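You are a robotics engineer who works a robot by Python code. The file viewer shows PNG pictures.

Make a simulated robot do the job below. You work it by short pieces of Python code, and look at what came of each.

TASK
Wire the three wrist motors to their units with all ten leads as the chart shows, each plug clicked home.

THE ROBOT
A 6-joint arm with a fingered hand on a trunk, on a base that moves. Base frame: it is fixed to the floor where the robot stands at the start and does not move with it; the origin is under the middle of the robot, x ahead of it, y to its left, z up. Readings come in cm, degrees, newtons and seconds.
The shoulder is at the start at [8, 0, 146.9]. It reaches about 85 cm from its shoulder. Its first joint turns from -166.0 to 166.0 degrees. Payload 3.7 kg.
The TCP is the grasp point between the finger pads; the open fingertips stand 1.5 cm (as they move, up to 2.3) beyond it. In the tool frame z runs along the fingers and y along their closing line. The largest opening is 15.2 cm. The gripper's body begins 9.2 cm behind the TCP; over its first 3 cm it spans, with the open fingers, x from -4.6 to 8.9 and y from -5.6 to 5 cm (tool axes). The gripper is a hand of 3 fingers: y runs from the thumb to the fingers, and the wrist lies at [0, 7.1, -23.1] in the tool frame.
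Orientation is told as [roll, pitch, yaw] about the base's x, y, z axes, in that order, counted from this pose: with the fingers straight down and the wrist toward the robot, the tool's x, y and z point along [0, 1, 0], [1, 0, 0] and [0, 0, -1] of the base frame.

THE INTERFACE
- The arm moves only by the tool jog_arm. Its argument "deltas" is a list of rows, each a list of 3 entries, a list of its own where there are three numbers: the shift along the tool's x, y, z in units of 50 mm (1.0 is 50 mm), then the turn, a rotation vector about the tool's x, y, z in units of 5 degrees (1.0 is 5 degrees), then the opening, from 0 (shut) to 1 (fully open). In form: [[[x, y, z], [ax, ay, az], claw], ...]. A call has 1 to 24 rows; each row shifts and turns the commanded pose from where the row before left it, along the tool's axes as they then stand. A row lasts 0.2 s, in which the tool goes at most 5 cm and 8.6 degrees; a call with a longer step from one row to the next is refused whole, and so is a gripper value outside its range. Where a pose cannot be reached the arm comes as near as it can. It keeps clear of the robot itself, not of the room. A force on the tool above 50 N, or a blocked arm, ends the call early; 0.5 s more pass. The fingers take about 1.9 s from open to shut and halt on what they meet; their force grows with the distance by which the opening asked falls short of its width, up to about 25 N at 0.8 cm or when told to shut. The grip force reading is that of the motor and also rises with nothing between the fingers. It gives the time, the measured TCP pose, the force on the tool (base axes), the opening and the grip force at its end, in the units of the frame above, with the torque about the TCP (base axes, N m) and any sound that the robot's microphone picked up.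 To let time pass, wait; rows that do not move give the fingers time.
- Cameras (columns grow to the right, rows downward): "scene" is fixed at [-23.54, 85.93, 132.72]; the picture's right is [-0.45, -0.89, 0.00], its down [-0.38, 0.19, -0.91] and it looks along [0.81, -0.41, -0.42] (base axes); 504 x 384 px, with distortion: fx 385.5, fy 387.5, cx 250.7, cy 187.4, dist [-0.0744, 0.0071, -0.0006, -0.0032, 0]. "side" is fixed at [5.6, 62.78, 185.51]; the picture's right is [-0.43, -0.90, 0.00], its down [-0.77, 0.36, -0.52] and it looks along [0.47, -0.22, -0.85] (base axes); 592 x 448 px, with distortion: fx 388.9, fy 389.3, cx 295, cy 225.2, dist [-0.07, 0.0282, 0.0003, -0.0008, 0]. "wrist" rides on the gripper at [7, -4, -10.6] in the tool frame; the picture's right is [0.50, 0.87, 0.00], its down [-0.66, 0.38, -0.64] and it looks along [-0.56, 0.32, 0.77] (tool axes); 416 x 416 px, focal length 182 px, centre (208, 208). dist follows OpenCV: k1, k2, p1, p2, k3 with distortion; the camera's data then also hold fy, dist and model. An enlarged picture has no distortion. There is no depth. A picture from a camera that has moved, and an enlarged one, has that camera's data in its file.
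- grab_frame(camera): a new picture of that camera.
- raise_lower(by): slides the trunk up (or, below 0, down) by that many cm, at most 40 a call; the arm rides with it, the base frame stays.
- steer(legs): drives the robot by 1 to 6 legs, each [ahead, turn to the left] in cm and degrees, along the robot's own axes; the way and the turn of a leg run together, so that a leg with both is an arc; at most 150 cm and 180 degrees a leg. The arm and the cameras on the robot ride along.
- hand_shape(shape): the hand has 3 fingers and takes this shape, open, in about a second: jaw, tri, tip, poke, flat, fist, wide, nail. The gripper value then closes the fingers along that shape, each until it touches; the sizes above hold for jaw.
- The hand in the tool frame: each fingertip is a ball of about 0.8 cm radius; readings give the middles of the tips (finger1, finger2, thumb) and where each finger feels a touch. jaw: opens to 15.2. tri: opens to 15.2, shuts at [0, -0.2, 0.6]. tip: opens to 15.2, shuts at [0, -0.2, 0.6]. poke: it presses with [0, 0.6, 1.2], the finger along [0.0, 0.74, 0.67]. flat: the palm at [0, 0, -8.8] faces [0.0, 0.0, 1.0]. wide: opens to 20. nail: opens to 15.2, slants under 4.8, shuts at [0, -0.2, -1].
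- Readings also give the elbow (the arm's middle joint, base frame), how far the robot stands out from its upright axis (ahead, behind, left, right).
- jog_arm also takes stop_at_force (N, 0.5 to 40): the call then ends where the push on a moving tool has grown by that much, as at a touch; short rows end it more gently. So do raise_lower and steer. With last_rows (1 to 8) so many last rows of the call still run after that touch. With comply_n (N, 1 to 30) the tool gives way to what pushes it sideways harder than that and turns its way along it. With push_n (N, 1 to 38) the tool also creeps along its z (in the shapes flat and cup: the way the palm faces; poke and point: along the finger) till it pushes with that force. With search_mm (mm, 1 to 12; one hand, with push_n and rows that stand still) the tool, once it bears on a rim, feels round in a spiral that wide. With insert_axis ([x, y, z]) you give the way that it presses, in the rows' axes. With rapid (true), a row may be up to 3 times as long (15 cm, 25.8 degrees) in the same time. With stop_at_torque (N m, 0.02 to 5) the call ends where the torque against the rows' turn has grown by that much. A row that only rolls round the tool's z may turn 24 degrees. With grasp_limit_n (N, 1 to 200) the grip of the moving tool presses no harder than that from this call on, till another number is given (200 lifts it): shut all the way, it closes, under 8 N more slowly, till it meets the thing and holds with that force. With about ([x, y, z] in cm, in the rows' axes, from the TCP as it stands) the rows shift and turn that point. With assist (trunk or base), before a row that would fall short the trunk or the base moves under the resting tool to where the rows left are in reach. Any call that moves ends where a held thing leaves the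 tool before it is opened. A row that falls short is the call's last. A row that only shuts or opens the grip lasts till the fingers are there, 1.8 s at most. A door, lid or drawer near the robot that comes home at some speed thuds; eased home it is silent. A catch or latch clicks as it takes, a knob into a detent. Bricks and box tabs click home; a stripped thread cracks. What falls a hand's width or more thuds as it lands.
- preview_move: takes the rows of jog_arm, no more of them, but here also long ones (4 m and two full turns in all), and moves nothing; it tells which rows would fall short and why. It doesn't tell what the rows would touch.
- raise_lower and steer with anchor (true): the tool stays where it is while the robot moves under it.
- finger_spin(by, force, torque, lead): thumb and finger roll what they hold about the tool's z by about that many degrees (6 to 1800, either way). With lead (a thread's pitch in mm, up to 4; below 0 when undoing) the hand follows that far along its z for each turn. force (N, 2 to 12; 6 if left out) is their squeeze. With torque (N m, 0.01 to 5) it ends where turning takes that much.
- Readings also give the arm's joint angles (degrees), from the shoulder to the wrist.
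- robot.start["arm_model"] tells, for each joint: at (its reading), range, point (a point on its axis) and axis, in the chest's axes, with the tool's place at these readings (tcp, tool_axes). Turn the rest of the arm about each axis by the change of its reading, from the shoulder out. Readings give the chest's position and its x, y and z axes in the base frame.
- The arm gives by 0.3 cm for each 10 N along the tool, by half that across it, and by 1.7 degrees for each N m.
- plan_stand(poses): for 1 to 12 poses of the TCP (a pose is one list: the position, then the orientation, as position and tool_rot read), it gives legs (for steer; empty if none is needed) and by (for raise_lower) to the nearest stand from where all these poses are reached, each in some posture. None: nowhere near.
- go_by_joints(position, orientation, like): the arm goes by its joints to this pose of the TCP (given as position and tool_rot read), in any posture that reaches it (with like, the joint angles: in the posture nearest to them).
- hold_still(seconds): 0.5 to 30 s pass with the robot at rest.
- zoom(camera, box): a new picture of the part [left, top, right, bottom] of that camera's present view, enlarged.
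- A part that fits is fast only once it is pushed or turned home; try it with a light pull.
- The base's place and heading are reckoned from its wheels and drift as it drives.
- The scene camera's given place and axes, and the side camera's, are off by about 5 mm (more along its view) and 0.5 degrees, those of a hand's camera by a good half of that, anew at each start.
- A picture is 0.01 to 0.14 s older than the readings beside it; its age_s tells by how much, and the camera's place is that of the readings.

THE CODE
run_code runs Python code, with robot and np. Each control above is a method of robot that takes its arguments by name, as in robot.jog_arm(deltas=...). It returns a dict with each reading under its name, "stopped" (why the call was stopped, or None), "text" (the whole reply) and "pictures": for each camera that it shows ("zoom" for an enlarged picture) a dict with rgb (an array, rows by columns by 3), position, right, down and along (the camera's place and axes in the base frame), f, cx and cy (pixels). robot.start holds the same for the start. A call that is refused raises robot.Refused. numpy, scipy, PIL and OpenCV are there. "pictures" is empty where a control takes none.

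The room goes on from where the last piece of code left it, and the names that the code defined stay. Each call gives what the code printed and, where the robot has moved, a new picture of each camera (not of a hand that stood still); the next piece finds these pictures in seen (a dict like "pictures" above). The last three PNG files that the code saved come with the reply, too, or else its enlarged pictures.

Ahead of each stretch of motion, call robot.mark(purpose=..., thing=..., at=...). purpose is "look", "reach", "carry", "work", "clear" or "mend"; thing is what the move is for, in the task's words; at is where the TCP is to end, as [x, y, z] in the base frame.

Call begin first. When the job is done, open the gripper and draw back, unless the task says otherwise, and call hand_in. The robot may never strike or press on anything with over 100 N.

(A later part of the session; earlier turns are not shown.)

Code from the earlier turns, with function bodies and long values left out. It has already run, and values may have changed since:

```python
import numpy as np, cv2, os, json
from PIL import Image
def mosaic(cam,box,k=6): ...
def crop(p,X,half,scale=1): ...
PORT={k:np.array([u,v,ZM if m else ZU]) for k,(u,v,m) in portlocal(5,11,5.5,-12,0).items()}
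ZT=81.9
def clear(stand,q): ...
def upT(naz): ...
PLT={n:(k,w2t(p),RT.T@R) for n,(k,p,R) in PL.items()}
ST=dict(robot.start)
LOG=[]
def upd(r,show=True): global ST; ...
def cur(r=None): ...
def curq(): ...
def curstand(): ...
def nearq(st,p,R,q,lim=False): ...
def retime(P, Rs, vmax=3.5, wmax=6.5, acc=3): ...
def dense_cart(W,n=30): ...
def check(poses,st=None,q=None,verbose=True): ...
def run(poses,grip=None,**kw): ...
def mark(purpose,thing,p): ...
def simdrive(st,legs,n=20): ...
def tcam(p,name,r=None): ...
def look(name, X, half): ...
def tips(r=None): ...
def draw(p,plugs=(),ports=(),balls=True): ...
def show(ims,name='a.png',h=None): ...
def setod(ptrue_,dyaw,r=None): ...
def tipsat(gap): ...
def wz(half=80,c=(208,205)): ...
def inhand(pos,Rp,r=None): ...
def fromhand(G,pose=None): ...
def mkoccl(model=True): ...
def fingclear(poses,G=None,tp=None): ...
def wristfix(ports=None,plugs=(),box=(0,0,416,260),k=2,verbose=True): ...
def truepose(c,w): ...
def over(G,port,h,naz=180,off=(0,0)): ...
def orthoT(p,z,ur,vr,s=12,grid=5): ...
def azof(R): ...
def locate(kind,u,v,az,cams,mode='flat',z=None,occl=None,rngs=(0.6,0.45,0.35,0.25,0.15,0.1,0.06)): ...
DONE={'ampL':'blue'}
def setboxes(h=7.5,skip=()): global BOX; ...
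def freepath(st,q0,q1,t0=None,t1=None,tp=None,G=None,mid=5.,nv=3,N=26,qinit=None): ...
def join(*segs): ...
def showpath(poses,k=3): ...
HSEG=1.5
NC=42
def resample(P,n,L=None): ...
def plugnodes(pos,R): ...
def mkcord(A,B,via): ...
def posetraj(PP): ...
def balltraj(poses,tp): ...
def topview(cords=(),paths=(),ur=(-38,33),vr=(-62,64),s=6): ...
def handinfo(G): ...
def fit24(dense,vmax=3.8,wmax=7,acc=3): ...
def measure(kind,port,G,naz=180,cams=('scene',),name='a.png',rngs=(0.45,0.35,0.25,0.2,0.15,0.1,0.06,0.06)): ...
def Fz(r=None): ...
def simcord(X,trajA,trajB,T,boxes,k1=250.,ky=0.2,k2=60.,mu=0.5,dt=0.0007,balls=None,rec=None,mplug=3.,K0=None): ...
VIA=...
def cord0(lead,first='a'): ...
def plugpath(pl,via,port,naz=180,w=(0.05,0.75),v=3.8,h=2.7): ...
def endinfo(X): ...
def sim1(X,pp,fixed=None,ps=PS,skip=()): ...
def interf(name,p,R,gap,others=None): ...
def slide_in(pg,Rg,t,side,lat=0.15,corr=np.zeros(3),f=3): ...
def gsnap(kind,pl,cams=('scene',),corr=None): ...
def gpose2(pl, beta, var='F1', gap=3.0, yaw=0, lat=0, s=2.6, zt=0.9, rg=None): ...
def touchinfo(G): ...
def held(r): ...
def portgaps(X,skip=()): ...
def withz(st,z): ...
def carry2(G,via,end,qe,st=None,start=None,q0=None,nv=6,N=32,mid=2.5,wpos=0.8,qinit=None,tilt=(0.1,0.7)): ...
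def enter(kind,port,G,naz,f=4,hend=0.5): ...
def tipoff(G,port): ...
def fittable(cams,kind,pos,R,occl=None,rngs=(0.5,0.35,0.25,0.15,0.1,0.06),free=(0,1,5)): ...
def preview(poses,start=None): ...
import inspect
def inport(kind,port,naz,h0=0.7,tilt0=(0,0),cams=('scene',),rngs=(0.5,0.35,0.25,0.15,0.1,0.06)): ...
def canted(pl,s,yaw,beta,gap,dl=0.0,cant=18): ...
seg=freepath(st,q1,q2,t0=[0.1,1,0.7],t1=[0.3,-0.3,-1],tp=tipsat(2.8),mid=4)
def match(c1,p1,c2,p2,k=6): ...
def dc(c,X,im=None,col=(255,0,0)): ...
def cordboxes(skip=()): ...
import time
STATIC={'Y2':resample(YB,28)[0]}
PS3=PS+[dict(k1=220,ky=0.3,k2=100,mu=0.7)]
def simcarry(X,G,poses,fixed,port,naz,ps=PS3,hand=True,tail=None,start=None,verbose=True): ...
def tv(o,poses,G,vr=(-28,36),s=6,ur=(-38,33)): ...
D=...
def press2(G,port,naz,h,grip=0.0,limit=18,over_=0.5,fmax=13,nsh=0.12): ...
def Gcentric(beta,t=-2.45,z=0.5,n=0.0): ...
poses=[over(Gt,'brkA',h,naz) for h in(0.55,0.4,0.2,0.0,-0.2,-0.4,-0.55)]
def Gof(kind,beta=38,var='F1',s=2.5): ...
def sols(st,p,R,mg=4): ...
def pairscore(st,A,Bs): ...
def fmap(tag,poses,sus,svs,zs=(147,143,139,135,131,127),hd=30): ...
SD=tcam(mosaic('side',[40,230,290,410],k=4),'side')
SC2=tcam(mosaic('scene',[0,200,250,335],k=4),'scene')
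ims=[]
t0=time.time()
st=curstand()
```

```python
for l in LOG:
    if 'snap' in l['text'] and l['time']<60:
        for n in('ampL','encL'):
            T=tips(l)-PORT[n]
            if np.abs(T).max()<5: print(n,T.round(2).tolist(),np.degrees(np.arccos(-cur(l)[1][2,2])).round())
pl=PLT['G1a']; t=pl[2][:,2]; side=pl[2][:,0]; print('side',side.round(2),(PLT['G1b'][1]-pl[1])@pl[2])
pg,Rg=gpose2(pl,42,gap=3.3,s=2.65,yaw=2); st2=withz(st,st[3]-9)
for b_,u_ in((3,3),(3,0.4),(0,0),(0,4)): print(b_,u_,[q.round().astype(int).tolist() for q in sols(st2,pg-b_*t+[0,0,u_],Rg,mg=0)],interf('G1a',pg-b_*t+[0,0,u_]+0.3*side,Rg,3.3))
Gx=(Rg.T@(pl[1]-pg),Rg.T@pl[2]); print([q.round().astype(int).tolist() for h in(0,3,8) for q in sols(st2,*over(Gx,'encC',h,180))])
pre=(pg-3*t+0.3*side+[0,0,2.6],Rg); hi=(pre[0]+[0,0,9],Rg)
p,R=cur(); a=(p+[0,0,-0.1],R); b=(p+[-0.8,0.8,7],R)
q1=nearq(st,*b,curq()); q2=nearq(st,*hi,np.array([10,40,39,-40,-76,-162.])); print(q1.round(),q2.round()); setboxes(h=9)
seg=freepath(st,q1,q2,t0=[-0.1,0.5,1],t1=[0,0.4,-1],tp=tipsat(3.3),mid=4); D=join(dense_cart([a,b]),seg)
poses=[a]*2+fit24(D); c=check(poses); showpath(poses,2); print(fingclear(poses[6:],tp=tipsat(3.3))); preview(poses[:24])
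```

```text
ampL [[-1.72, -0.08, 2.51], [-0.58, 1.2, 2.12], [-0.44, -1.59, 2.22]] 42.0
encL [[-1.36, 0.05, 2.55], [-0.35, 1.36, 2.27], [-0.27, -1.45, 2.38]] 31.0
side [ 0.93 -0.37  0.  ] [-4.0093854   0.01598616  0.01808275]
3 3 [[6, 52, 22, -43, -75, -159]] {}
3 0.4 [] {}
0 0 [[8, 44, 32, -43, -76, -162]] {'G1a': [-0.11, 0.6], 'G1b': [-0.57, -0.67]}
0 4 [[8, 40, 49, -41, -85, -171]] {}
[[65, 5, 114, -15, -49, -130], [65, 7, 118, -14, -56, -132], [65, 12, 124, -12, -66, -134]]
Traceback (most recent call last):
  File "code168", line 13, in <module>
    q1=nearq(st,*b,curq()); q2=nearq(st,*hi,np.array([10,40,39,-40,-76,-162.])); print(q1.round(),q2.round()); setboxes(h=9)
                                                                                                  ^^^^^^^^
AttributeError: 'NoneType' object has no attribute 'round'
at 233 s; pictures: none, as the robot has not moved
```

```python
for legs in([[4,0]],[[6,0]],[[5,-10]],[[7,-10]],[[7,-20]],[[9,-20]]):
    e=simdrive(st,legs)[-1]; h=np.radians(e[2]); cu=max(e[0]-6*np.cos(h)+11*np.sin(h),e[0]-6*np.cos(h)-11*np.sin(h))
    for z in(139,137,135):
        s2=withz(e,z); print(legs,np.round(e,1)[:3],'col %.1f'%cu,z,[[q.round().astype(int).tolist() for q in sols(s2,pg-b_*t+[0,0,u_],Rg,mg=0)] for b_,u_ in((3,0.4),(0,0),(0,3))],[q.round().astype(int).tolist() for q in sols(s2,*over(Gx,'encC',0,180))])
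```

```text
[[4, 0]] [-40.6  17.3  40.2] col -38.1 139 [[], [[9, 36, 36, -43, -73, -160]], [[9, 32, 50, -42, -80, -167]]] [[73, 0, 108, -7, -38, -136]]
[[4, 0]] [-40.6  17.3  40.2] col -38.1 137 [[[7, 42, 31, -43, -74, -158]], [[9, 33, 46, -42, -78, -165]], [[9, 31, 56, -41, -84, -171]]] [[73, 1, 112, -7, -43, -137]]
[[4, 0]] [-40.6  17.3  40.2] col -38.1 135 [[[7, 39, 42, -42, -80, -164]], [[9, 32, 53, -41, -82, -169]], []] [[73, 2, 115, -6, -47, -138]]
[[6, 0]] [-39.1  18.6  40.2] col -36.6 139 [[[7, 37, 35, -43, -74, -159]], [[9, 30, 48, -42, -76, -164]], [[9, 28, 59, -41, -83, -170]]] [[76, -1, 109, -2, -38, -142]]
[[6, 0]] [-39.1  18.6  40.2] col -36.6 137 [[[7, 34, 45, -42, -79, -164]], [[9, 28, 56, -42, -81, -168]], []] [[76, 0, 113, -1, -42, -142]]
[[6, 0]] [-39.1  18.6  40.2] col -36.6 135 [[[7, 33, 53, -41, -83, -168]], [[9, 27, 62, -41, -85, -172]], []] [[76, 1, 116, -1, -47, -142]]
[[5, -10]] [-39.6  17.6  30.2] col -39.2 139 [[[-5, 42, 25, -44, -72, -153]], [[-3, 32, 44, -43, -77, -161]], [[-3, 30, 55, -41, -83, -167]]] [[63, -3, 112, -6, -39, -137]]
[[5, -10]] [-39.6  17.6  30.2] col -39.2 137 [[[-5, 37, 39, -42, -79, -160]], [[-3, 30, 52, -42, -81, -165]], [[-3, 29, 61, -41, -87, -170]]] [[63, -2, 115, -6, -43, -138]]
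[[5, -10]] [-39.6  17.6  30.2] col -39.2 135 [[[-5, 35, 48, -42, -83, -164]], [[-3, 29, 58, -41, -85, -169]], []] [[63, -1, 119, -5, -47, -138]]
[[7, -10]] [-38.   18.8  30.2] col -37.6 139 [[[-5, 33, 43, -42, -78, -159]], [[-3, 27, 53, -42, -80, -164]], [[-3, 25, 63, -41, -86, -169]]] [[67, -4, 113, 0, -38, -143]]
[[7, -10]] [-38.   18.8  30.2] col -37.6 137 [[[-5, 31, 51, -42, -83, -164]], [[-3, 25, 60, -41, -84, -168]], []] [[67, -3, 117, 0, -43, -143]]
[[7, -10]] [-38.   18.8  30.2] col -37.6 135 [[[-5, 30, 57, -41, -87, -167]], [[-3, 25, 66, -41, -87, -171]], []] [[67, -2, 120, 0, -47, -143]]
[[7, -20]] [-37.6  18.2  20.2] col -39.5 139 [[[-17, 34, 40, -42, -79, -157]], [[-16, 27, 52, -42, -81, -162]], [[-16, 26, 62, -41, -87, -167]]] [[55, -7, 116, -3, -38, -140]]
[[7, -20]] [-37.6  18.2  20.2] col -39.5 137 [[[-17, 32, 49, -42, -84, -161]], [[-16, 26, 59, -41, -85, -165]], [[-16, 25, 67, -41, -91, -170]]] [[55, -6, 120, -3, -43, -140]]
[[7, -20]] [-37.6  18.2  20.2] col -39.5 135 [[[-17, 31, 56, -41, -88, -165]], [[-16, 25, 65, -41, -89, -169]], []] [[55, -5, 123, -3, -47, -141]]
[[9, -20]] [-35.9  19.2  20.2] col -37.8 139 [[[-18, 29, 51, -42, -83, -160]], [[-16, 23, 60, -42, -84, -164]], [[-16, 21, 69, -41, -89, -169]]] [[59, -8, 117, 3, -38, -146]]
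[[9, -20]] [-35.9  19.2  20.2] col -37.8 137 [[[-18, 27, 58, -41, -87, -164]], [[-16, 22, 66, -41, -87, -167]], [[-16, 21, 74, -41, -93, -172]]] [[59, -8, 121, 3, -43, -146]]
[[9, -20]] [-35.9  19.2  20.2] col -37.8 135 [[[-18, 26, 64, -41, -90, -167]], [[-16, 21, 71, -41, -91, -170]], []] [[59, -6, 124, 2, -47, -146]]
at 233 s; pictures: none, as the robot has not moved
```

```python
def recal(ports=None):
    c,wc=wristfix(ports=ports); pt_,Rt_=truepose(c,wc); print('   shift',(pt_-cur()[0]).round(2)); setod(pt_+np.array([0,0,cur()[0][2]-pt_[2]]),c[5]); c,wc=wristfix(ports=ports); print('   left',(truepose(c,wc)[0]-cur()[0]).round(2),np.round(curstand(),1)); return wc
legs=[[8.5,-22]]; p,R=cur(); a=(p+[0,0,-0.15],R); b=(p+[-0.6,0.8,7],R)
q=nearq(st,*b,curq())
for e in simdrive(st,legs,4): q=nearq(e,*b,q); print(np.round(e,1),q.round(),np.round(clear(e,q),1))
mark('clear','grey plug in brake unit port A',b[0])
r=run([a]*2+retime(*dense_cart([a,b]),vmax=2,acc=2),grip=3.3/15.2,grasp_limit_n=200)
mark('reach','far green lead (drive closer)',b[0])
r=upd(robot.steer(legs=legs,anchor=True)); print(np.round(curstand(),1))
wc=recal(); Image.fromarray(draw(wc,[],list(PORT),False)).save('a.png')
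```

```text
[-42.   16.   34.7 143.1] [  65.   19.  106.  -43.  -95. -117.] [ 9.6 11.6]
[-40.2  17.1  29.2 143.1] [  62.   17.  110.  -42.  -95. -119.] [ 9.6 10.7]
[-38.3  18.1  23.7 143.1] [  59.   14.  114.  -40.  -94. -122.] [9.6 9.9]
[-36.3  18.8  18.2 143.1] [  56.   12.  117.  -39.  -94. -124.] [9.6 9.2]
t=235.7 tcp [ -0.82 -10.28 103.24] F [-0.4  0.7 -0.3] gap 3.38 ff 0.0 q [  69   22  102  -44  -95 -114] zc 143.35 | joints allow a turn about the tool's z of: [30.0, -50.0]
   left [ 0.02  0.13 -0.18] 0.32
t=239.6 tcp [ -0.83 -10.04 103.08] F [0.2 0.1 0.3] gap 3.38 ff 0.0 q [  56   12  118  -39  -94 -124] zc 143.41 | 
[-36.3  19.   18.5 143.2]
cam fix [-0.1  -0.05 -0.21 -0.03 -0.3  -0.14] res 0.007 n 252
   shift [-0.05 -0.08 -0.16]
cam fix [-0.04  0.01 -0.21 -0.05 -0.28 -0.  ] res 0.007 n 250
   left [ 0.    0.   -0.16] [-36.3  19.   18.4 143.2]
at 240 s; pictures: scene, wrist, side, a.png
```

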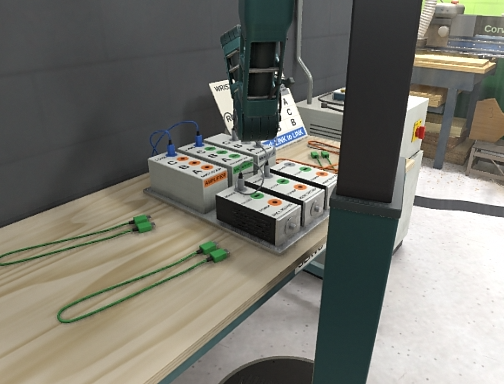

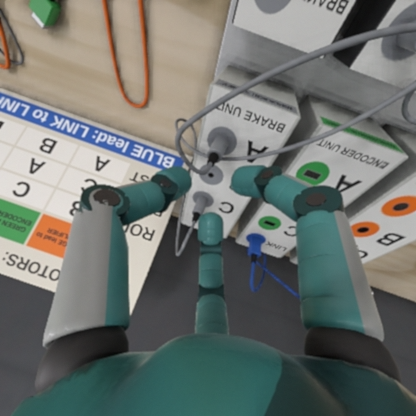

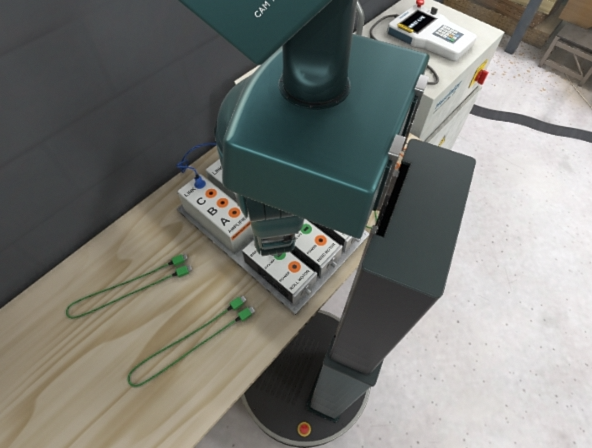

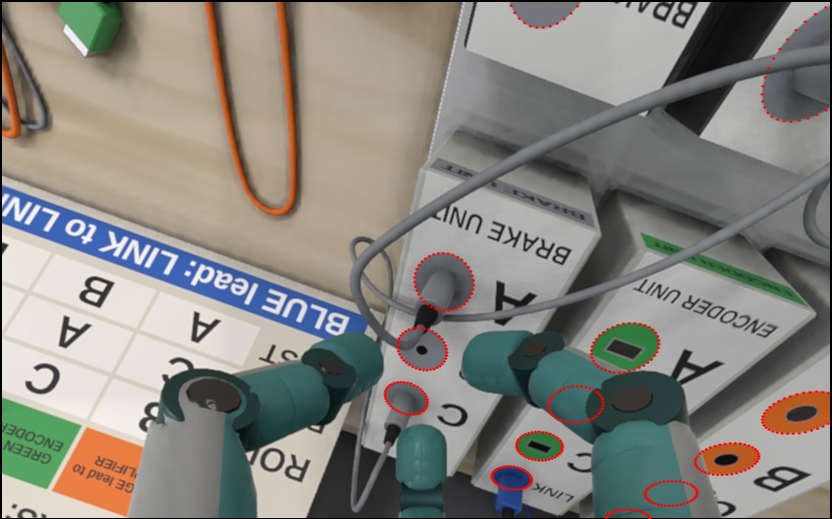

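```python
st=curstand()
for b_,u_ in((3,2.6),(3,0.4),(0,0),(0,4)): print(b_,u_,[q.round().astype(int).tolist() for q in sols(st,pg-b_*t+[0,0,u_],Rg,mg=0)])
pre=(pg-3*t+0.3*side+[0,0,2.4],Rg); setboxes(h=9)
q1=nearq(st,*cur(),curq()); q2=nearq(st,*pre,np.array([-18,30,40,-42,-80,-160.]))
seg=freepath(st,q1,q2,t0=[0,1,0.3],t1=[0,0.2,-1],tp=tipsat(3.3),mid=4); poses=fit24(seg); c=check(poses); showpath(poses,2); print(fingclear(poses[:-3],tp=tipsat(3.3)))
if c['m']>1 and c['hand']>1.5 and preview(poses):
    mark('reach','first plug of the far green lead (ROLL)',pre[0]); r=run(poses,grip=3.35/15.2)
    w=wz(75); sc=crop(look('scene',pl[1],8),pl[1]+[0,2,0],130,2); PL2=[PLT['G1a'],PLT['G1b']]
    show([draw(w,PL2,[],True),draw(sc,PL2,[],True)],h=520); print(tips().round(2))
```

```text
3 2.6 [[-20, 32, 39, -43, -77, -154]]
3 0.4 []
0 0 [[-18, 28, 41, -43, -74, -154]]
0 4 [[-18, 24, 58, -42, -83, -163]]
  rows 21 margins [109.  70.  24. 102.  17.  17.] hand 7.4 arm 7.7 maxdq 11 end [ -20.   33.   37.  -43.  -76. -154.]
   [[-1, -10, 103], [-1, -8, 104], [0, -5, 105], [1, 0, 105], [4, 7, 103], [5, 13, 101], [6, 19, 98], [7, 24, 96], [7, 29, 93], [8, 32, 89], [8, 33, 86]]
0.46
   preview: every row is in reach
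t=244.3 tcp [ 7.7  33.48 86.55] F [-0.6 -0.1  0.2] gap 3.38 ff 0.2 q [ -20   34   37  -43  -76 -154] zc 143.41 | joints allow a turn about the tool's z of: [10.0, -10.0]
   left [-0.08 -0.14 -0.05] 0.2
[[ 6.93 31.39 88.02]
 [ 5.8  34.58 85.15]
 [ 9.92 33.13 85.18]]
at 244 s; pictures: scene, wrist, side, a.png
```

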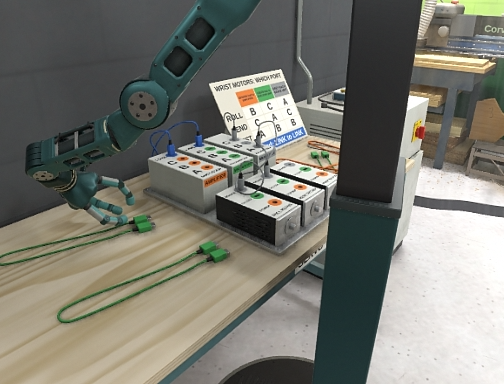

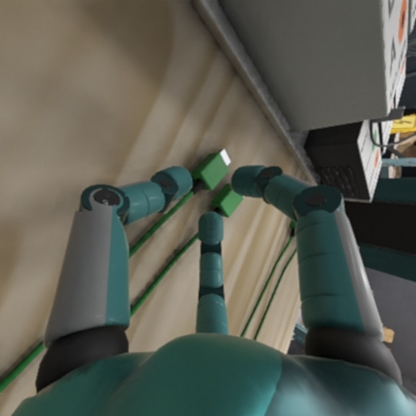

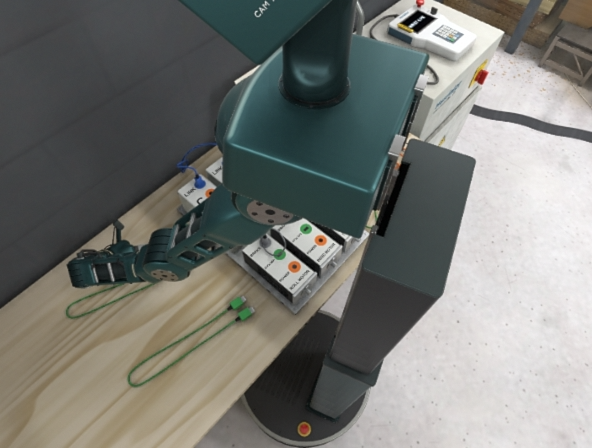

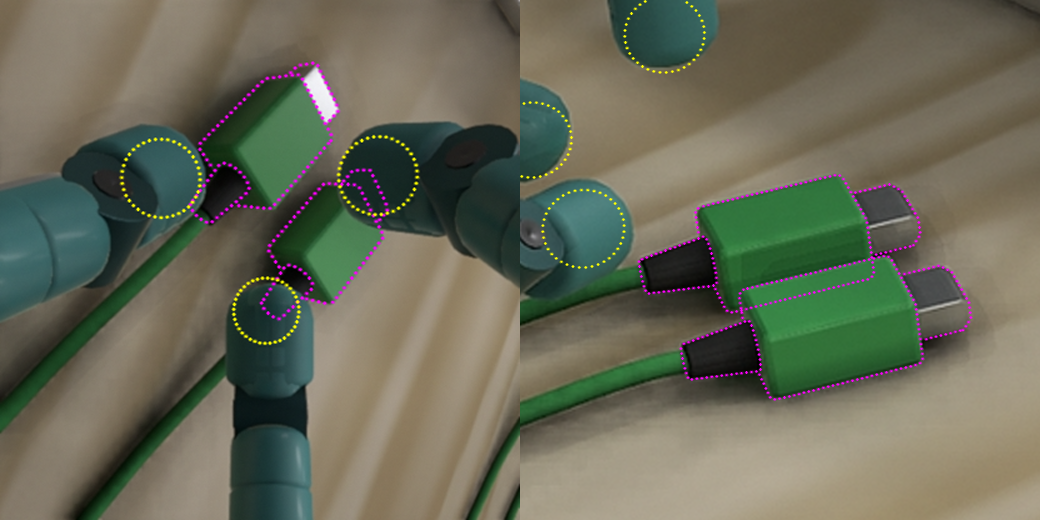

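```python
c_,wc=wristfix(ports=[],plugs=PL2,box=(130,100,290,260),k=3); corr=truepose(c_,wc)[0]-cur()[0]; print(corr.round(2))
mark('reach','first plug of the far green lead (ROLL)',pg)
r=upd(robot.raise_lower(by=-1.9,stop_at_force=3))
if not r['stopped']:
    corr[2]=0; d=slide_in(pg,Rg,t,side,lat=0.25,corr=corr); print(tips().round(2))
    w=wz(62); sc=crop(look('scene',pl[1],8),pl[1]+[0,2,0],130,2); show([draw(w,PL2,[],False),draw(sc,PL2,[],False)],h=480)
```

```text
cam fix [ 0.14 -0.14  0.01  0.32  0.18 -0.18] res 0.006 n 202
[ 0.1  -0.06  0.02]
t=245.9 tcp [ 7.64 33.38 84.69] F [0.8 0.4 0.2] gap 3.38 ff 0.0 q [ -20   34   36  -43  -75 -153] zc 141.71 | 
t=248.4 tcp [ 6.29 30.8  84.03] F [0.  0.  2.4] gap 3.35 ff 0.0 q [ -18   26   48  -42  -78 -158] zc 141.72 | touch: [-, -, [-0.5, -2.48, 1.45]] ; joints allow a turn about the tool's z of: [20.0, -10.0] ; stopped in row 10: the force on the tool changed by as much as was asked; the commanded pose now lies on the row's line, as far along as the tool got
   left [-0.17 -0.06 -0.36] 0.19
   off plan [ 0.17  0.06 -0.07]
[[ 5.53 28.71 85.5 ]
 [ 4.46 31.83 82.71]
 [ 8.5  30.44 82.64]]
at 248 s; pictures: scene, wrist, side, a.png
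```

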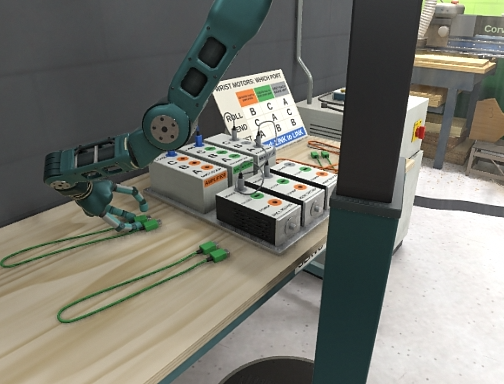

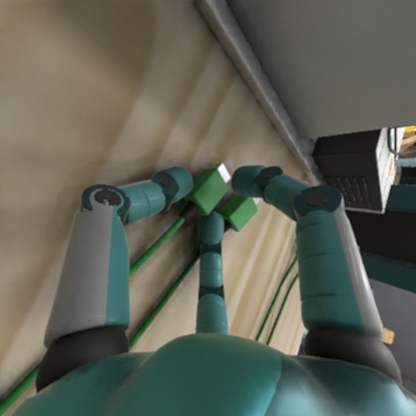

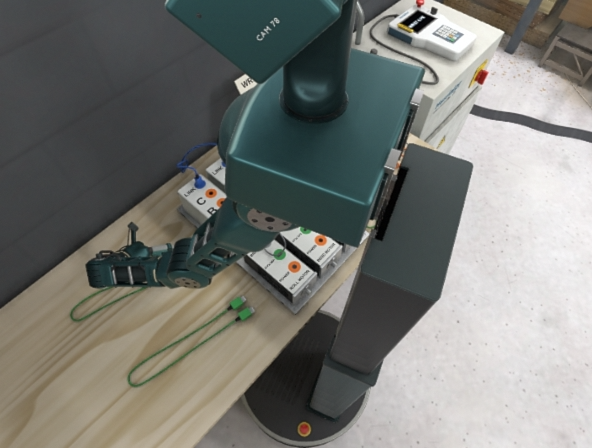

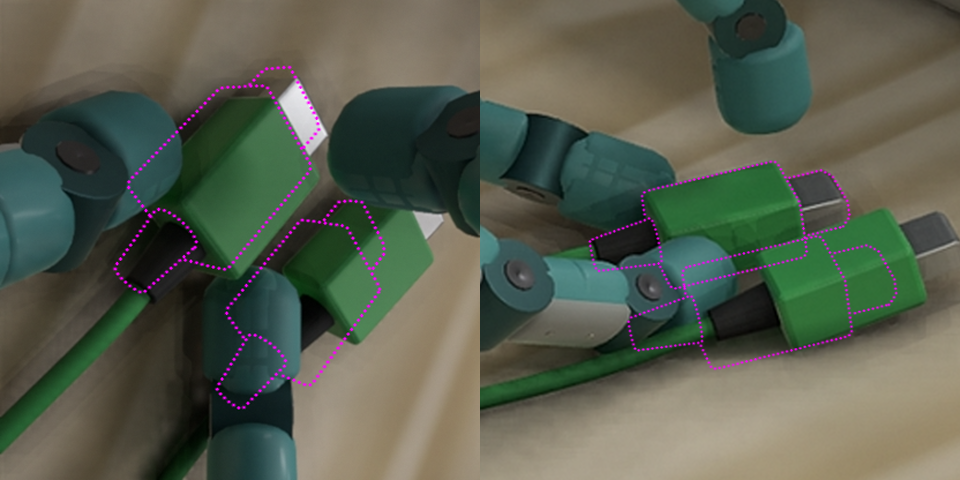

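```python
p,R=cur(); p2=p+0.4*t-0.07*side
r=run([(p+0.2*t+[0,0,0.05],R),(p2+[0,0,0.0],R),(p2+[0,0,-0.12],R),(p2+[0,0,-0.2],R),(p2+[0,0,-0.2],R)],grip=np.array([3.35,3.0,2.6,0,0])/15.2); print(r['fingertips'])
G,V=gsnap('green',pl,corr=corr); touchinfo(G)
```

```text
t=249.7 tcp [ 5.89 30.6  83.99] F [ 0.6 -0.2  3.4] gap 2.49 ff 25.4 q [ -18   26   49  -42  -78 -158] zc 141.72 | touch: [[-0.64, -0.3, 0.15], [-1.36, 0.51, 0.53], [-0.29, -1.45, 0.57]] ; joints allow a turn about the tool's z of: [30.0, -10.0]
   left [ 0.19 -0.15 -0.16] 0.22
[[-0.09, -0.08, -0.58], [-1.66, 0.86, 0.48], [-0.03, -1.84, 0.44]]
  fit moved [-0.16  0.03  0.23] [-0.3  0.6 -1.5] res 0.016
  tips in plug frame [[-0.12, 1.59, -2.95], [-1.68, 0.18, -2.72], [1.47, 0.34, -2.79]] beta 42
  touches in plug frame [[-0.18, 0.67, -2.8], [-1.22, 0.22, -2.64], [1.01, 0.22, -2.7]]
at 250 s; pictures: scene, wrist, side, a.png
```

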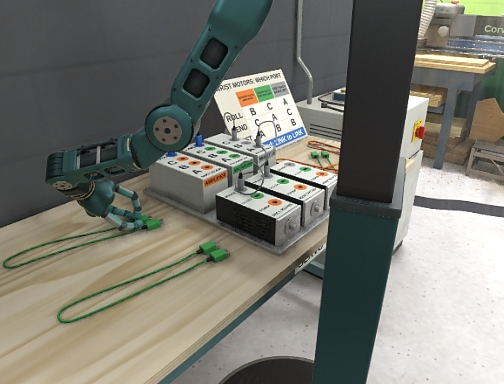

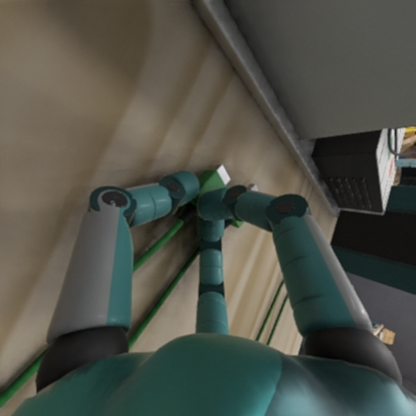

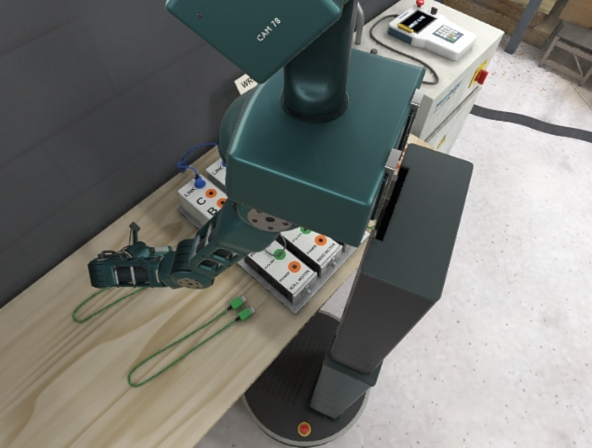

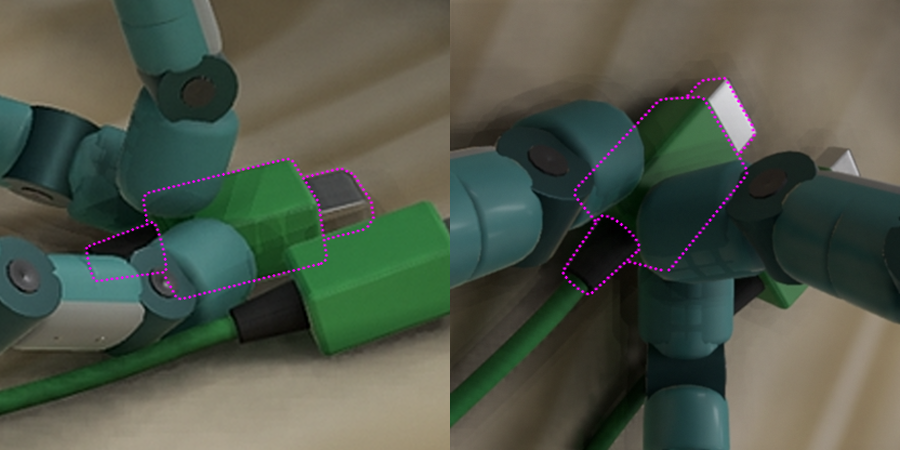

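```python
sc=look('scene',PLT['G1b'][1],8); PLT['G1b'],_=fittable([crop(sc,PLT['G1b'][1],120)],'green',PLT['G1b'][1]+2*PLT['G1b'][2][:,2],PLT['G1b'][2],occl=mkoccl(),rngs=(0.7,0.5,0.35,0.25,0.15,0.1)); print(PLT['G1b'][1].round(2),azof(PLT['G1b'][2]))
PLT['G1a']=('green',*fromhand(G)); X=cord0('G1','a'); naz=180
STATIC['Y1']=resample(np.array([(0,-11,97.6),(0.8,-12.5,100),(-1,-14.5,100),(-4,-12,98.5),(-7.5,-5,96.5),(-9.5,3,96),(-10.5,9,96),(-12,12.8,93),(-14,12.3,91),(-15.5,9,92),(-14.5,6.5,95),(-12.5,8.5,97.5),(-12,11,95)]),34)[0]
cand={}; ims=[]; setboxes(h=9)
for key,via in[('a',[(5,27,87),(6,20,96),(8,8,101),(9.7,1,99.5)])]:
    end=over(G,'encC',2.6,naz); qe=sols(curstand(),*end)[0]; D=carry2(G,via,end,qe); poses=fit24(D); c=check(poses); cand[key]=(poses,c,naz)
    print(key,'minq2',c['Q'][:,1].min().round(),[fromhand(G,x)[0].round().astype(int).tolist() for x in poses[::3]],fingclear(poses[3:]))
    o=simcarry(X,G,poses,None,'encC',naz); ims.append(tv(o,poses,G,vr=(-25,62)))
show(ims)
```

```text
[ 1.37 27.65 82.69] -102.02039609474181
  rows 18 margins [109.  58.  13. 122.  21.  10.] hand 1.8 arm 6.9 maxdq 13 end [  55.   -8.  117.   -3.  -39. -139.]
a minq2 -8.0 [[5, 28, 84], [5, 25, 90], [6, 20, 96], [7, 15, 99], [8, 7, 101], [10, 0, 97]] 2.84
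   gaps [{'ampB': (1.7, 2.9)}, {'ampA': (2.0, 1.5), 'ampB': (2.6, 1.6)}, {'ampB': (1.8, 1.5)}] [([-8.5, 45.4, 82.6], 141, -2), ([5.4, 52.4, 82.6], 103, -4), ([-6.3, 43.1, 82.6], 158, -7)]
at 250 s; pictures: a.png
```

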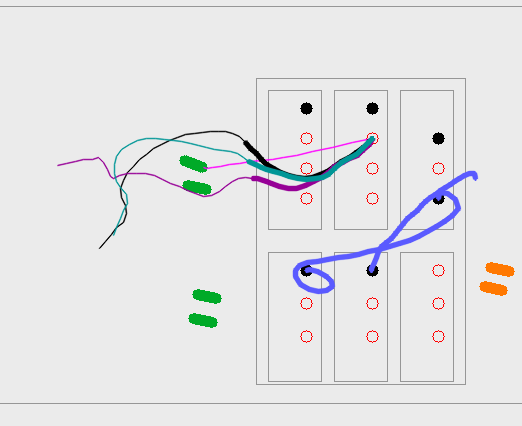

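```python
def simfull(X,G,full,fixed,ps=PS3,hand=True,skipn=0,rec=None,dtrow=0.2):
    pf=None if fixed is None else (lambda t,a=plugnodes(PORT[fixed],upT(180)):a)
    S=np.vstack([np.c_[x,np.full(len(x),0.3)] for x in STATIC.values()]); bt=balltraj(full,ST['fingertips'])
    bl=(lambda t:np.vstack([bt(t)+[0,0,100 if t<skipn*0.2 else 0,0],S])) if hand else (lambda t:S)
    return [simcord(X,posetraj([fromhand(G,x) for x in full]),pf,len(full)*0.2+0.6,cordboxes([fixed]),balls=bl,rec=rec,**p) for p in ps]
full=[cur()]+poses+[over(G,'encC',h,naz) for h in(1.5,0.7,0)]
ims=[]
for hand,sk in((False,0),(True,3)):
    o=simfull(X,G,full,None,hand=hand,skipn=sk); print([endinfo(x) for x in o],[portgaps(x,['encC']) for x in o]); ims.append(tv(o,poses,G,vr=(-25,62)))
rec=[]; simfull(X,G,full,None,ps=PS3[2:],hand=False,rec=rec); ims.append(topview([((20*i%255,0,255-10*i),x) for i,x in enumerate(rec[::2])],vr=(-25,62),s=6))
show(ims)
```

```text
[([6.1, 51.0, 82.6], 95, 0), ([9.5, 53.1, 82.6], 63, 0), ([7.0, 49.2, 82.6], 73, -1)] [{'ampB': (2.1, 3.6)}, {'ampB': (1.8, 2.9)}, {'ampB': (1.3, 2.7)}]
[([6.1, 51.0, 82.6], 94, 0), ([9.5, 53.1, 82.6], 62, 0), ([7.0, 49.2, 82.6], 72, -1)] [{'ampB': (0.7, 4.6)}, {'ampC': (0.7, 3.8)}, {'ampB': (1.3, 3.0)}]
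at 250 s; pictures: a.png
```

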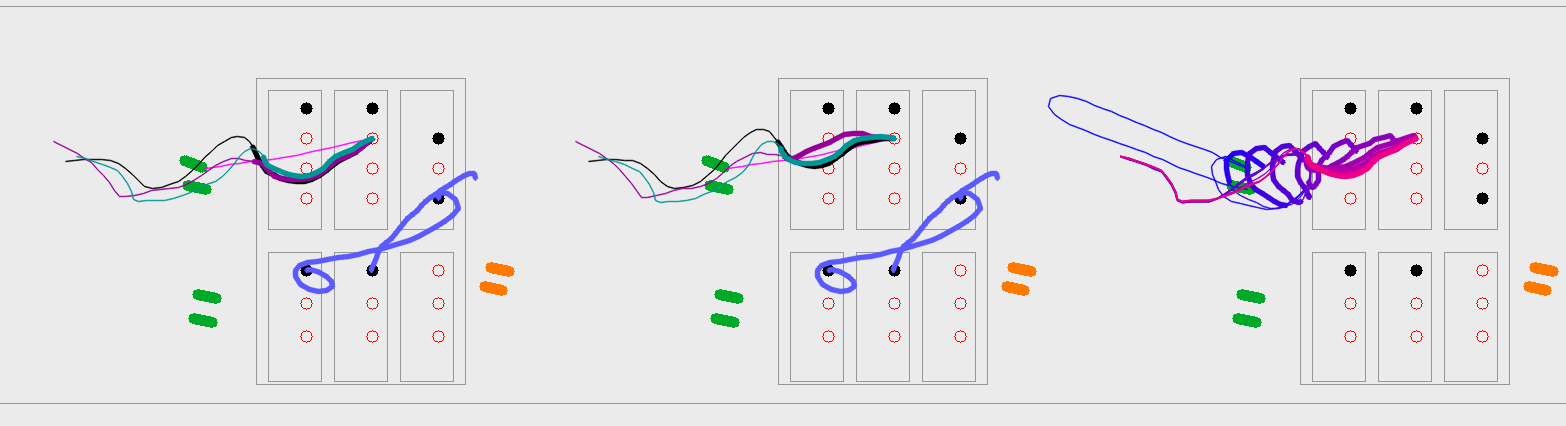

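```python
print(NC,HSEG,NC*HSEG,mkcord(PLT['G1a'][1:],PLT['G1b'][1:],VIA['G1'])[1])
def mkfit(A,B,via):
    via=np.array([list(v)+[ZT+0.3] if len(v)==2 else list(v) for v in via],float); a=A[0]-5*A[1][:,2]; b=B[0]-5*B[1][:,2]
    s=np.r_[0,np.cumsum(np.linalg.norm(np.diff(np.vstack([a,via,b]),axis=0),axis=1))]; w=(s/s[-1])[1:-1,None]; base=a+(b-a)*w; k=1.
    for i in range(12):
        v=via.copy(); v[:,:2]=(base+(via-base)*k)[:,:2]; X,L=mkcord(A,B,[tuple(x) for x in v]); k*=1+(NC*HSEG-L)/L
    return X,L,k
def cord0(lead,first='a'):
    X,L,k=mkfit(PLT[lead+'a'][1:],PLT[lead+'b'][1:],VIA[lead]); return X if first=='a' else X[::-1].copy()
X=cord0('G1'); print(np.linalg.norm(np.diff(X,axis=0),axis=1).round(2))
ims=[]
for hand,sk in((True,3),):
    o=simfull(X,G,full,None,hand=hand,skipn=sk); print([endinfo(x) for x in o],[portgaps(x,['encC']) for x in o]); ims.append(tv(o,poses,G,vr=(-25,62)))
rec=[]; simfull(X,G,full,None,ps=PS3[2:],hand=False,rec=rec); ims.append(topview([((20*i%255,0,255-10*i),x) for i,x in enumerate(rec[::2])],vr=(-25,62),s=6))
show(ims)
```

```text
42 1.5 63.0 65.6573795337206
[1.5  1.5  1.5  1.5  1.5  1.5  1.5  1.5  1.5  1.5  1.5  1.5  1.5  1.5
 1.5  1.5  1.5  1.5  1.5  1.5  1.5  1.48 1.47 1.47 1.46 1.5  1.5  1.5
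 1.5  1.5  1.5  1.5  1.5  1.5  1.5  1.5  1.5  1.5  1.5  1.5  1.5  1.5
 1.5  1.5  1.5  1.5  1.5  1.5 ]
[([-3.7, 28.0, 82.6], -117, 0), ([2.8, 27.8, 82.6], -71, 0), ([2.7, 27.8, 82.6], -73, 0)] [{}, {'ampC': (1.9, 2.4)}, {'ampC': (2.2, 4.3)}]
at 250 s; pictures: a.png
```

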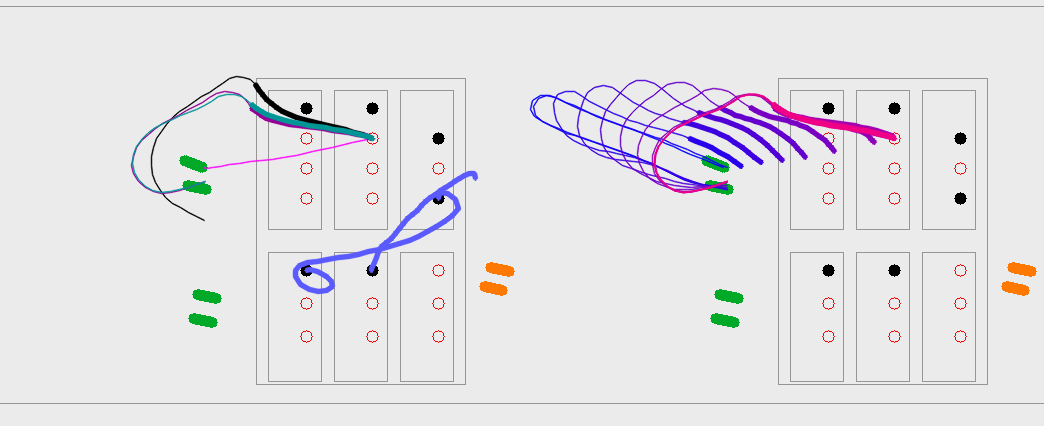

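```python
if preview(poses):
    mark('carry','green ROLL lead plug to encoder unit port C',poses[-1][0]); r=run(poses); print(r['fingertips'])
    if held(r):
        G,V=measure('green','encC',G,naz,cams=('scene',)); handinfo(G); touchinfo(G); print(tipoff(G,'encC').round(2))
```

```text
preview: every row is in reach
t=253.8 tcp [8.67e+00 1.00e-02 9.78e+01] F [-0.5  0.  -0.5] gap 2.23 ff 18.5 q [  55   -8  117   -3  -38 -140] zc 141.72 | touch: [[-0.51, -0.56, 0.28], [-1.46, 0.52, 0.59], [-0.29, -1.52, 0.45]] ; joints allow a turn about the tool's z of: [110.0, -10.0]
   left [0.04 0.12 0.12] 0.24
[[-0.17, -0.06, -0.48], [-1.65, 1.02, 0.45], [-0.03, -1.84, 0.44]]
cam fix [ 0.26 -0.2  -0.14  0.21 -0.25 -0.03] res 0.007 n 273
  fit moved [-0.28  0.09 -0.12] [-1.5  0.8  1.6] res 0.009
  true-reading [ 0.29 -0.18 -0.07] plug-port [ 0.18 -0.02  2.54] tilt/yaw [-0.7  1.1 -1.8]
  tips in plug frame [[0.01, 1.76, -2.82], [-1.67, 0.58, -2.63], [1.62, 0.57, -2.7]] beta 43
  touches in plug frame [[0.27, 0.84, -2.64], [-1.14, 0.42, -2.59], [1.21, 0.51, -2.73]]
[ 0.15 -0.04  1.39]
at 254 s; pictures: scene, wrist, side, a.png
```

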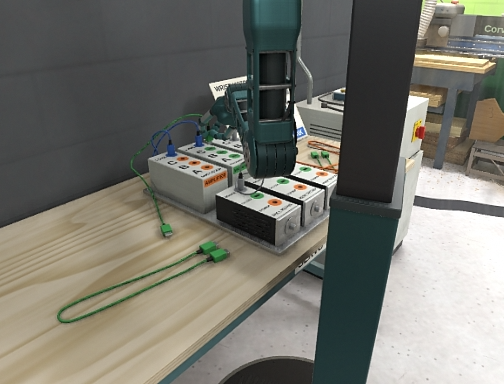

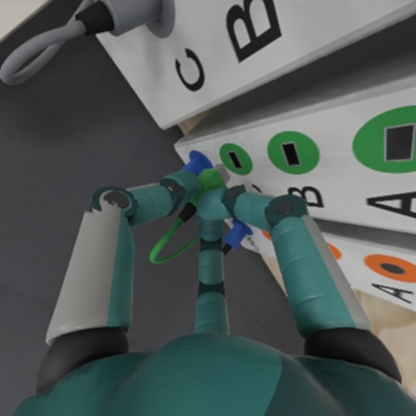

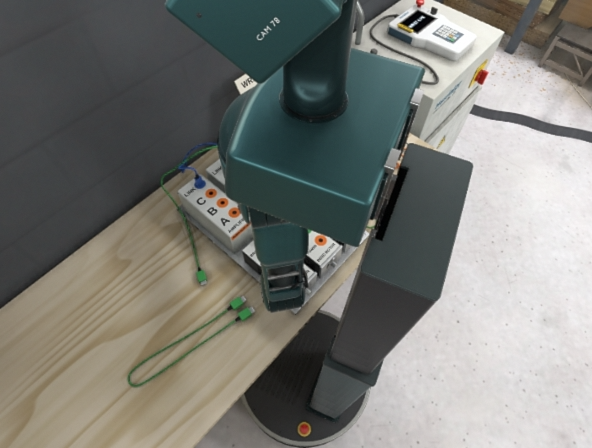

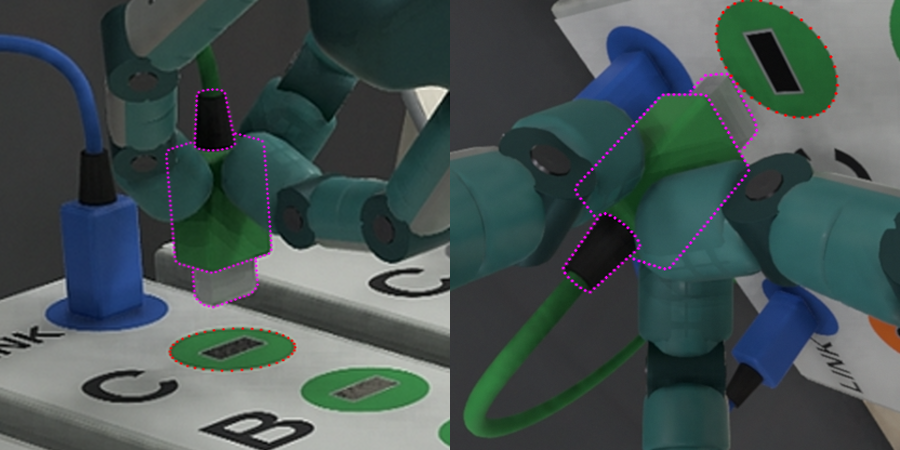

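```python
def pressq(port,naz,h,over_=0.55,fmax=13,nsh=0.08):
    p,R=cur(); n=upT(naz)[:,1]; tot=h+over_; k=int(np.ceil(tot/0.2))
    r=run([(p+n*nsh*(i+1)/k+[0,0,-tot*(i+1)/k],R) for i in range(k)],stop_at_force=fmax)
    if 'snap' not in r['text'] and not r['stopped'] and Fz()<12:
        p,R=cur(); r=run([(p+[0,0,-0.15*i],R) for i in(1,2,3)],stop_at_force=max(3,15-Fz()))
    return 'snap' in r['text']
def pull(G,port,f=3.0,k=15.5):
    p,R=cur(); F=Fz(); d=(max(F,0)+f)/k; n=max(2,int(np.ceil(d/0.25)))
    r=run([(p+[0,0,d*(i+1)/n],R) for i in range(n)]); print('   pull %.1f N, hand rose %.2f of %.2f'%(-Fz(),cur()[0][2]-p[2],d)); return r
def insert(kind,port,G,naz,what):
    mark('work','press '+what+' home',over(G,port,0,naz)[0])
    if not enter(kind,port,G,naz,f=3.5,hend=0.55): return False
    if not pressq(port,naz,(fromhand(G)[0]-PORT[port])[2]): print('NO SNAP'); return False
    mark('work','light pull on '+what,cur()[0]+[0,0,0.2]); pull(G,port); return True
ok=insert('green','encC',G,naz,'green plug in encoder unit port C')
pos,Rp,corr=inport('green','encC',naz,h0=0.0 if ok else 0.7,rngs=(0.3,0.25,0.15,0.1,0.06))
```

```text
t=255.8 tcp [ 8.44 -0.12 96.18] F [ 1.5 -0.5 -0.5] gap 2.23 ff 24.8 q [  58   -9  113    5  -34 -146] zc 141.71 | touch: [[-0.77, -0.51, 0.27], [-1.33, 0.54, 0.53], [-0.2, -1.51, 0.61]] ; joints allow a turn about the tool's z of: [120.0, -10.0] ; stopped in row 6: the force on the tool changed by as much as was asked; the commanded pose now lies on the row's line, as far along as the tool got
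   left [-0.    0.07 -0.4 ] 0.18
   plug-port [-0.   -0.06  0.95]
   NOT ENTERED
cam fix [ 0.3  -0.06 -0.15  0.25 -0.09  0.01] res 0.005 n 275
  h 0.82 tilt [0.1 1.2] off [-0.01 -0.02] top leans [ 0.02 -0.  ] res 0.009 true-reading [ 0.3  -0.03 -0.11]
at 256 s; pictures: scene, wrist, side, a.png
```

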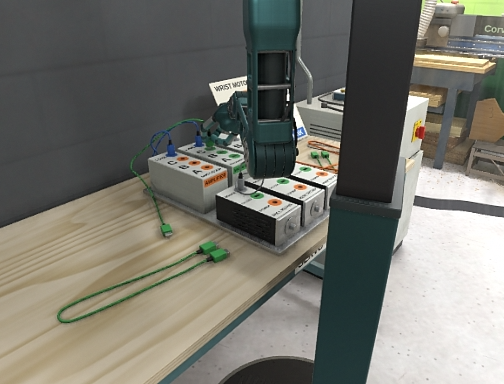

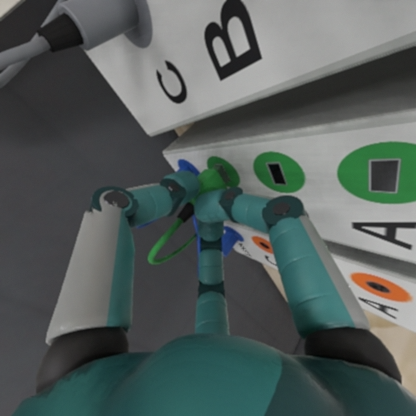

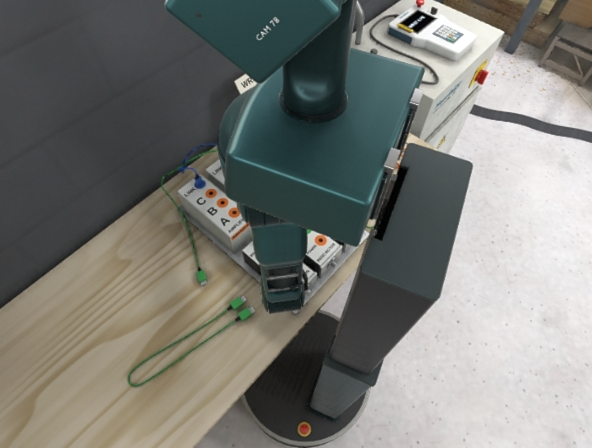

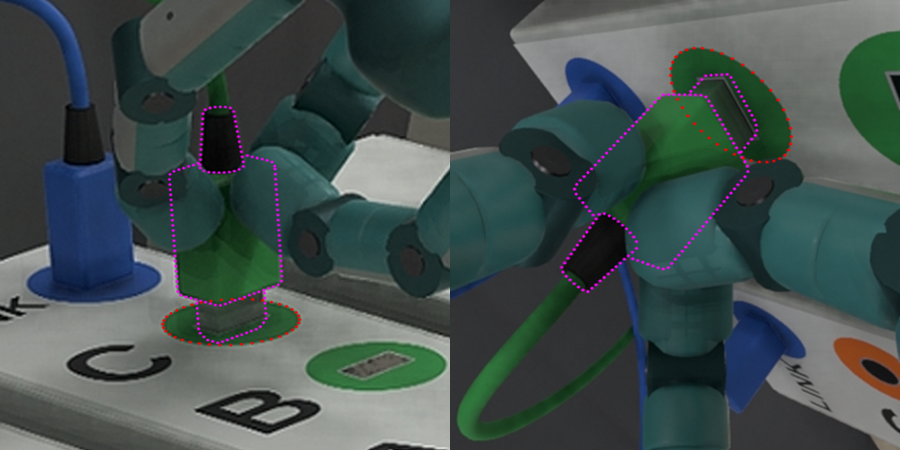

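```python
def insert(kind,port,G,naz,what):
    mark('work','press '+what+' home',over(G,port,0,naz)[0]); enter(kind,port,G,naz,f=3.5,hend=0.55); h=(fromhand(G)[0]-PORT[port])[2]
    if h>1.0: print('RIM?'); return False
    if not pressq(port,naz,h-0.05): print('NO SNAP'); return False
    mark('work','light pull on '+what,cur()[0]+[0,0,0.2]); pull(G,port); return True
ok=pressq('encC',naz,0.85)
if ok: mark('work','light pull on green plug in encoder unit port C',cur()[0]+[0,0,0.2]); pull(G,'encC')
pos,Rp,corr=inport('green','encC',naz,h0=0.0 if ok else 0.4,rngs=(0.3,0.25,0.15,0.1,0.06))
```

```text
t=257.8 tcp [ 8.56 -0.17 95.36] F [-1.   1.8  7.9] gap 2.23 ff 25.0 q [  58   -9  111    6  -31 -147] zc 141.79 | touch: [[-0.96, -0.51, 0.08], [-1.41, 0.49, 0.48], [-0.17, -1.49, 0.54]] ; joints allow a turn about the tool's z of: [130.0, 0.0] ; heard: snap
   left [-0.2   0.05 -0.58] 0.62
t=258.9 tcp [ 8.49 -0.11 95.29] F [-0.3  0.1 -1.2] gap 2.2 ff 25.1 q [  58   -9  112    5  -32 -147] zc 141.8 | touch: [[-0.84, -0.55, 0.21], [-1.39, 0.55, 0.51], [-0.21, -1.53, 0.54]] ; joints allow a turn about the tool's z of: [120.0, 0.0]
   left [ 0.08 -0.05  0.77] 0.69
   pull 1.2 N, hand rose -0.07 of 0.70
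cam fix [ 0.23  0.05 -0.04  0.17 -0.1   0.08] res 0.005 n 228
  h 0.08 tilt [0.4 1.1] off [-0.   -0.01] top leans [ 0.02 -0.01] res 0.008 true-reading [0.23 0.08 0.  ]
at 259 s; pictures: scene, wrist, side, a.png
```

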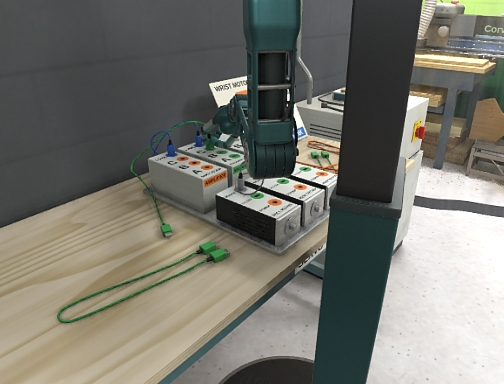

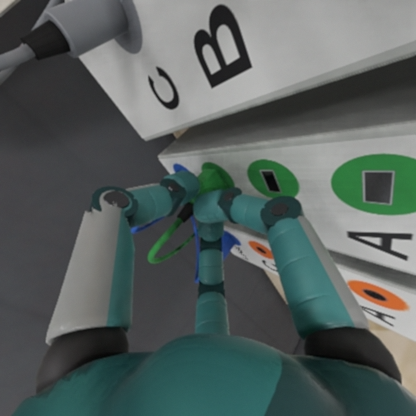

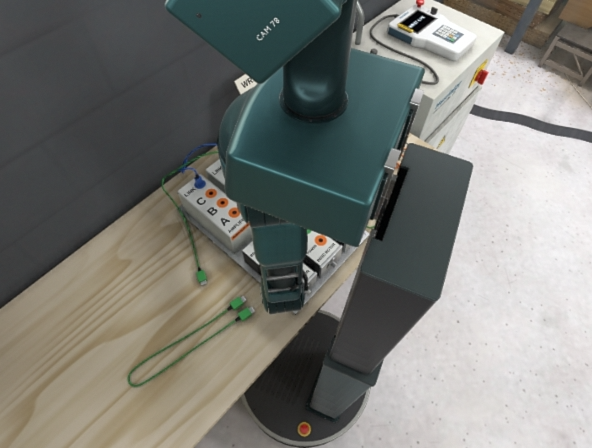

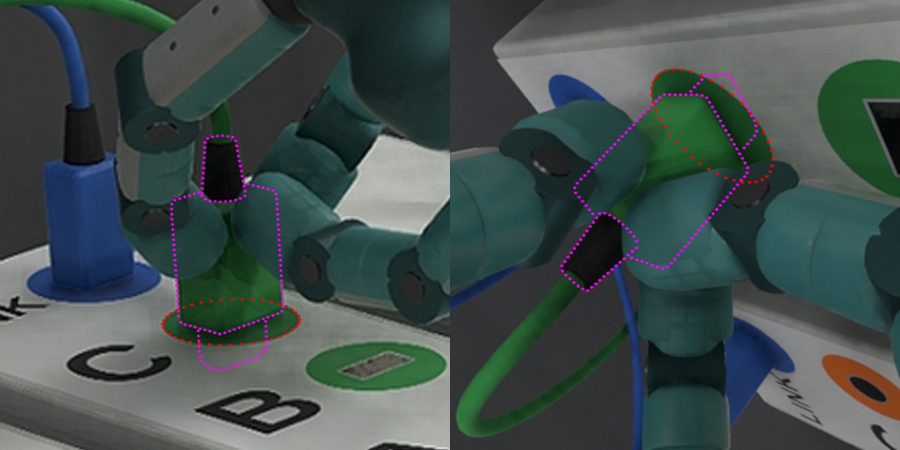

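```python
p,R=cur(); r=run([(p+[0,0,0.08],R),(p+[0,0,0.15],R)]); print('pull',-Fz())
pos,Rp,corr=inport('green','encC',naz,h0=0.0,rngs=(0.25,0.15,0.1,0.06)); DONE['encC']='green'; PLT.pop('G1a')
v=crop(look('scene',PORT['encC'],5),PORT['encC']+[2,0,0.7],55,5)
SD=tcam(mosaic('side',[140,130,270,300],k=5),'side'); SC=tcam(mosaic('scene',[115,110,235,250],k=5),'scene')
show([v['rgb'],SC['rgb'],SD['rgb']],h=700); print(SC['rgb'].shape,SD['rgb'].shape)
```

```text
t=259.8 tcp [ 8.52e+00 -8.00e-02  9.53e+01] F [ 0.6 -0.2 -4.1] gap 2.18 ff 25.1 q [  58   -9  112    5  -33 -146] zc 141.8 | touch: [[-0.76, -0.32, 0.31], [-1.4, 0.51, 0.52], [-0.23, -1.42, 0.52]] ; joints allow a turn about the tool's z of: [120.0, -10.0]
   left [-0.04 -0.04  0.14] 0.15
pull 4.1
cam fix [ 0.26 -0.08 -0.12  0.11 -0.17  0.01] res 0.005 n 229
  h 0.09 tilt [0.1 2.2] off [-0.   -0.02] top leans [ 0.04 -0.  ] res 0.010 true-reading [ 0.27 -0.07 -0.07]
(699, 600, 3) (850, 647, 3)
at 260 s; pictures: scene, wrist, side, a.png
```

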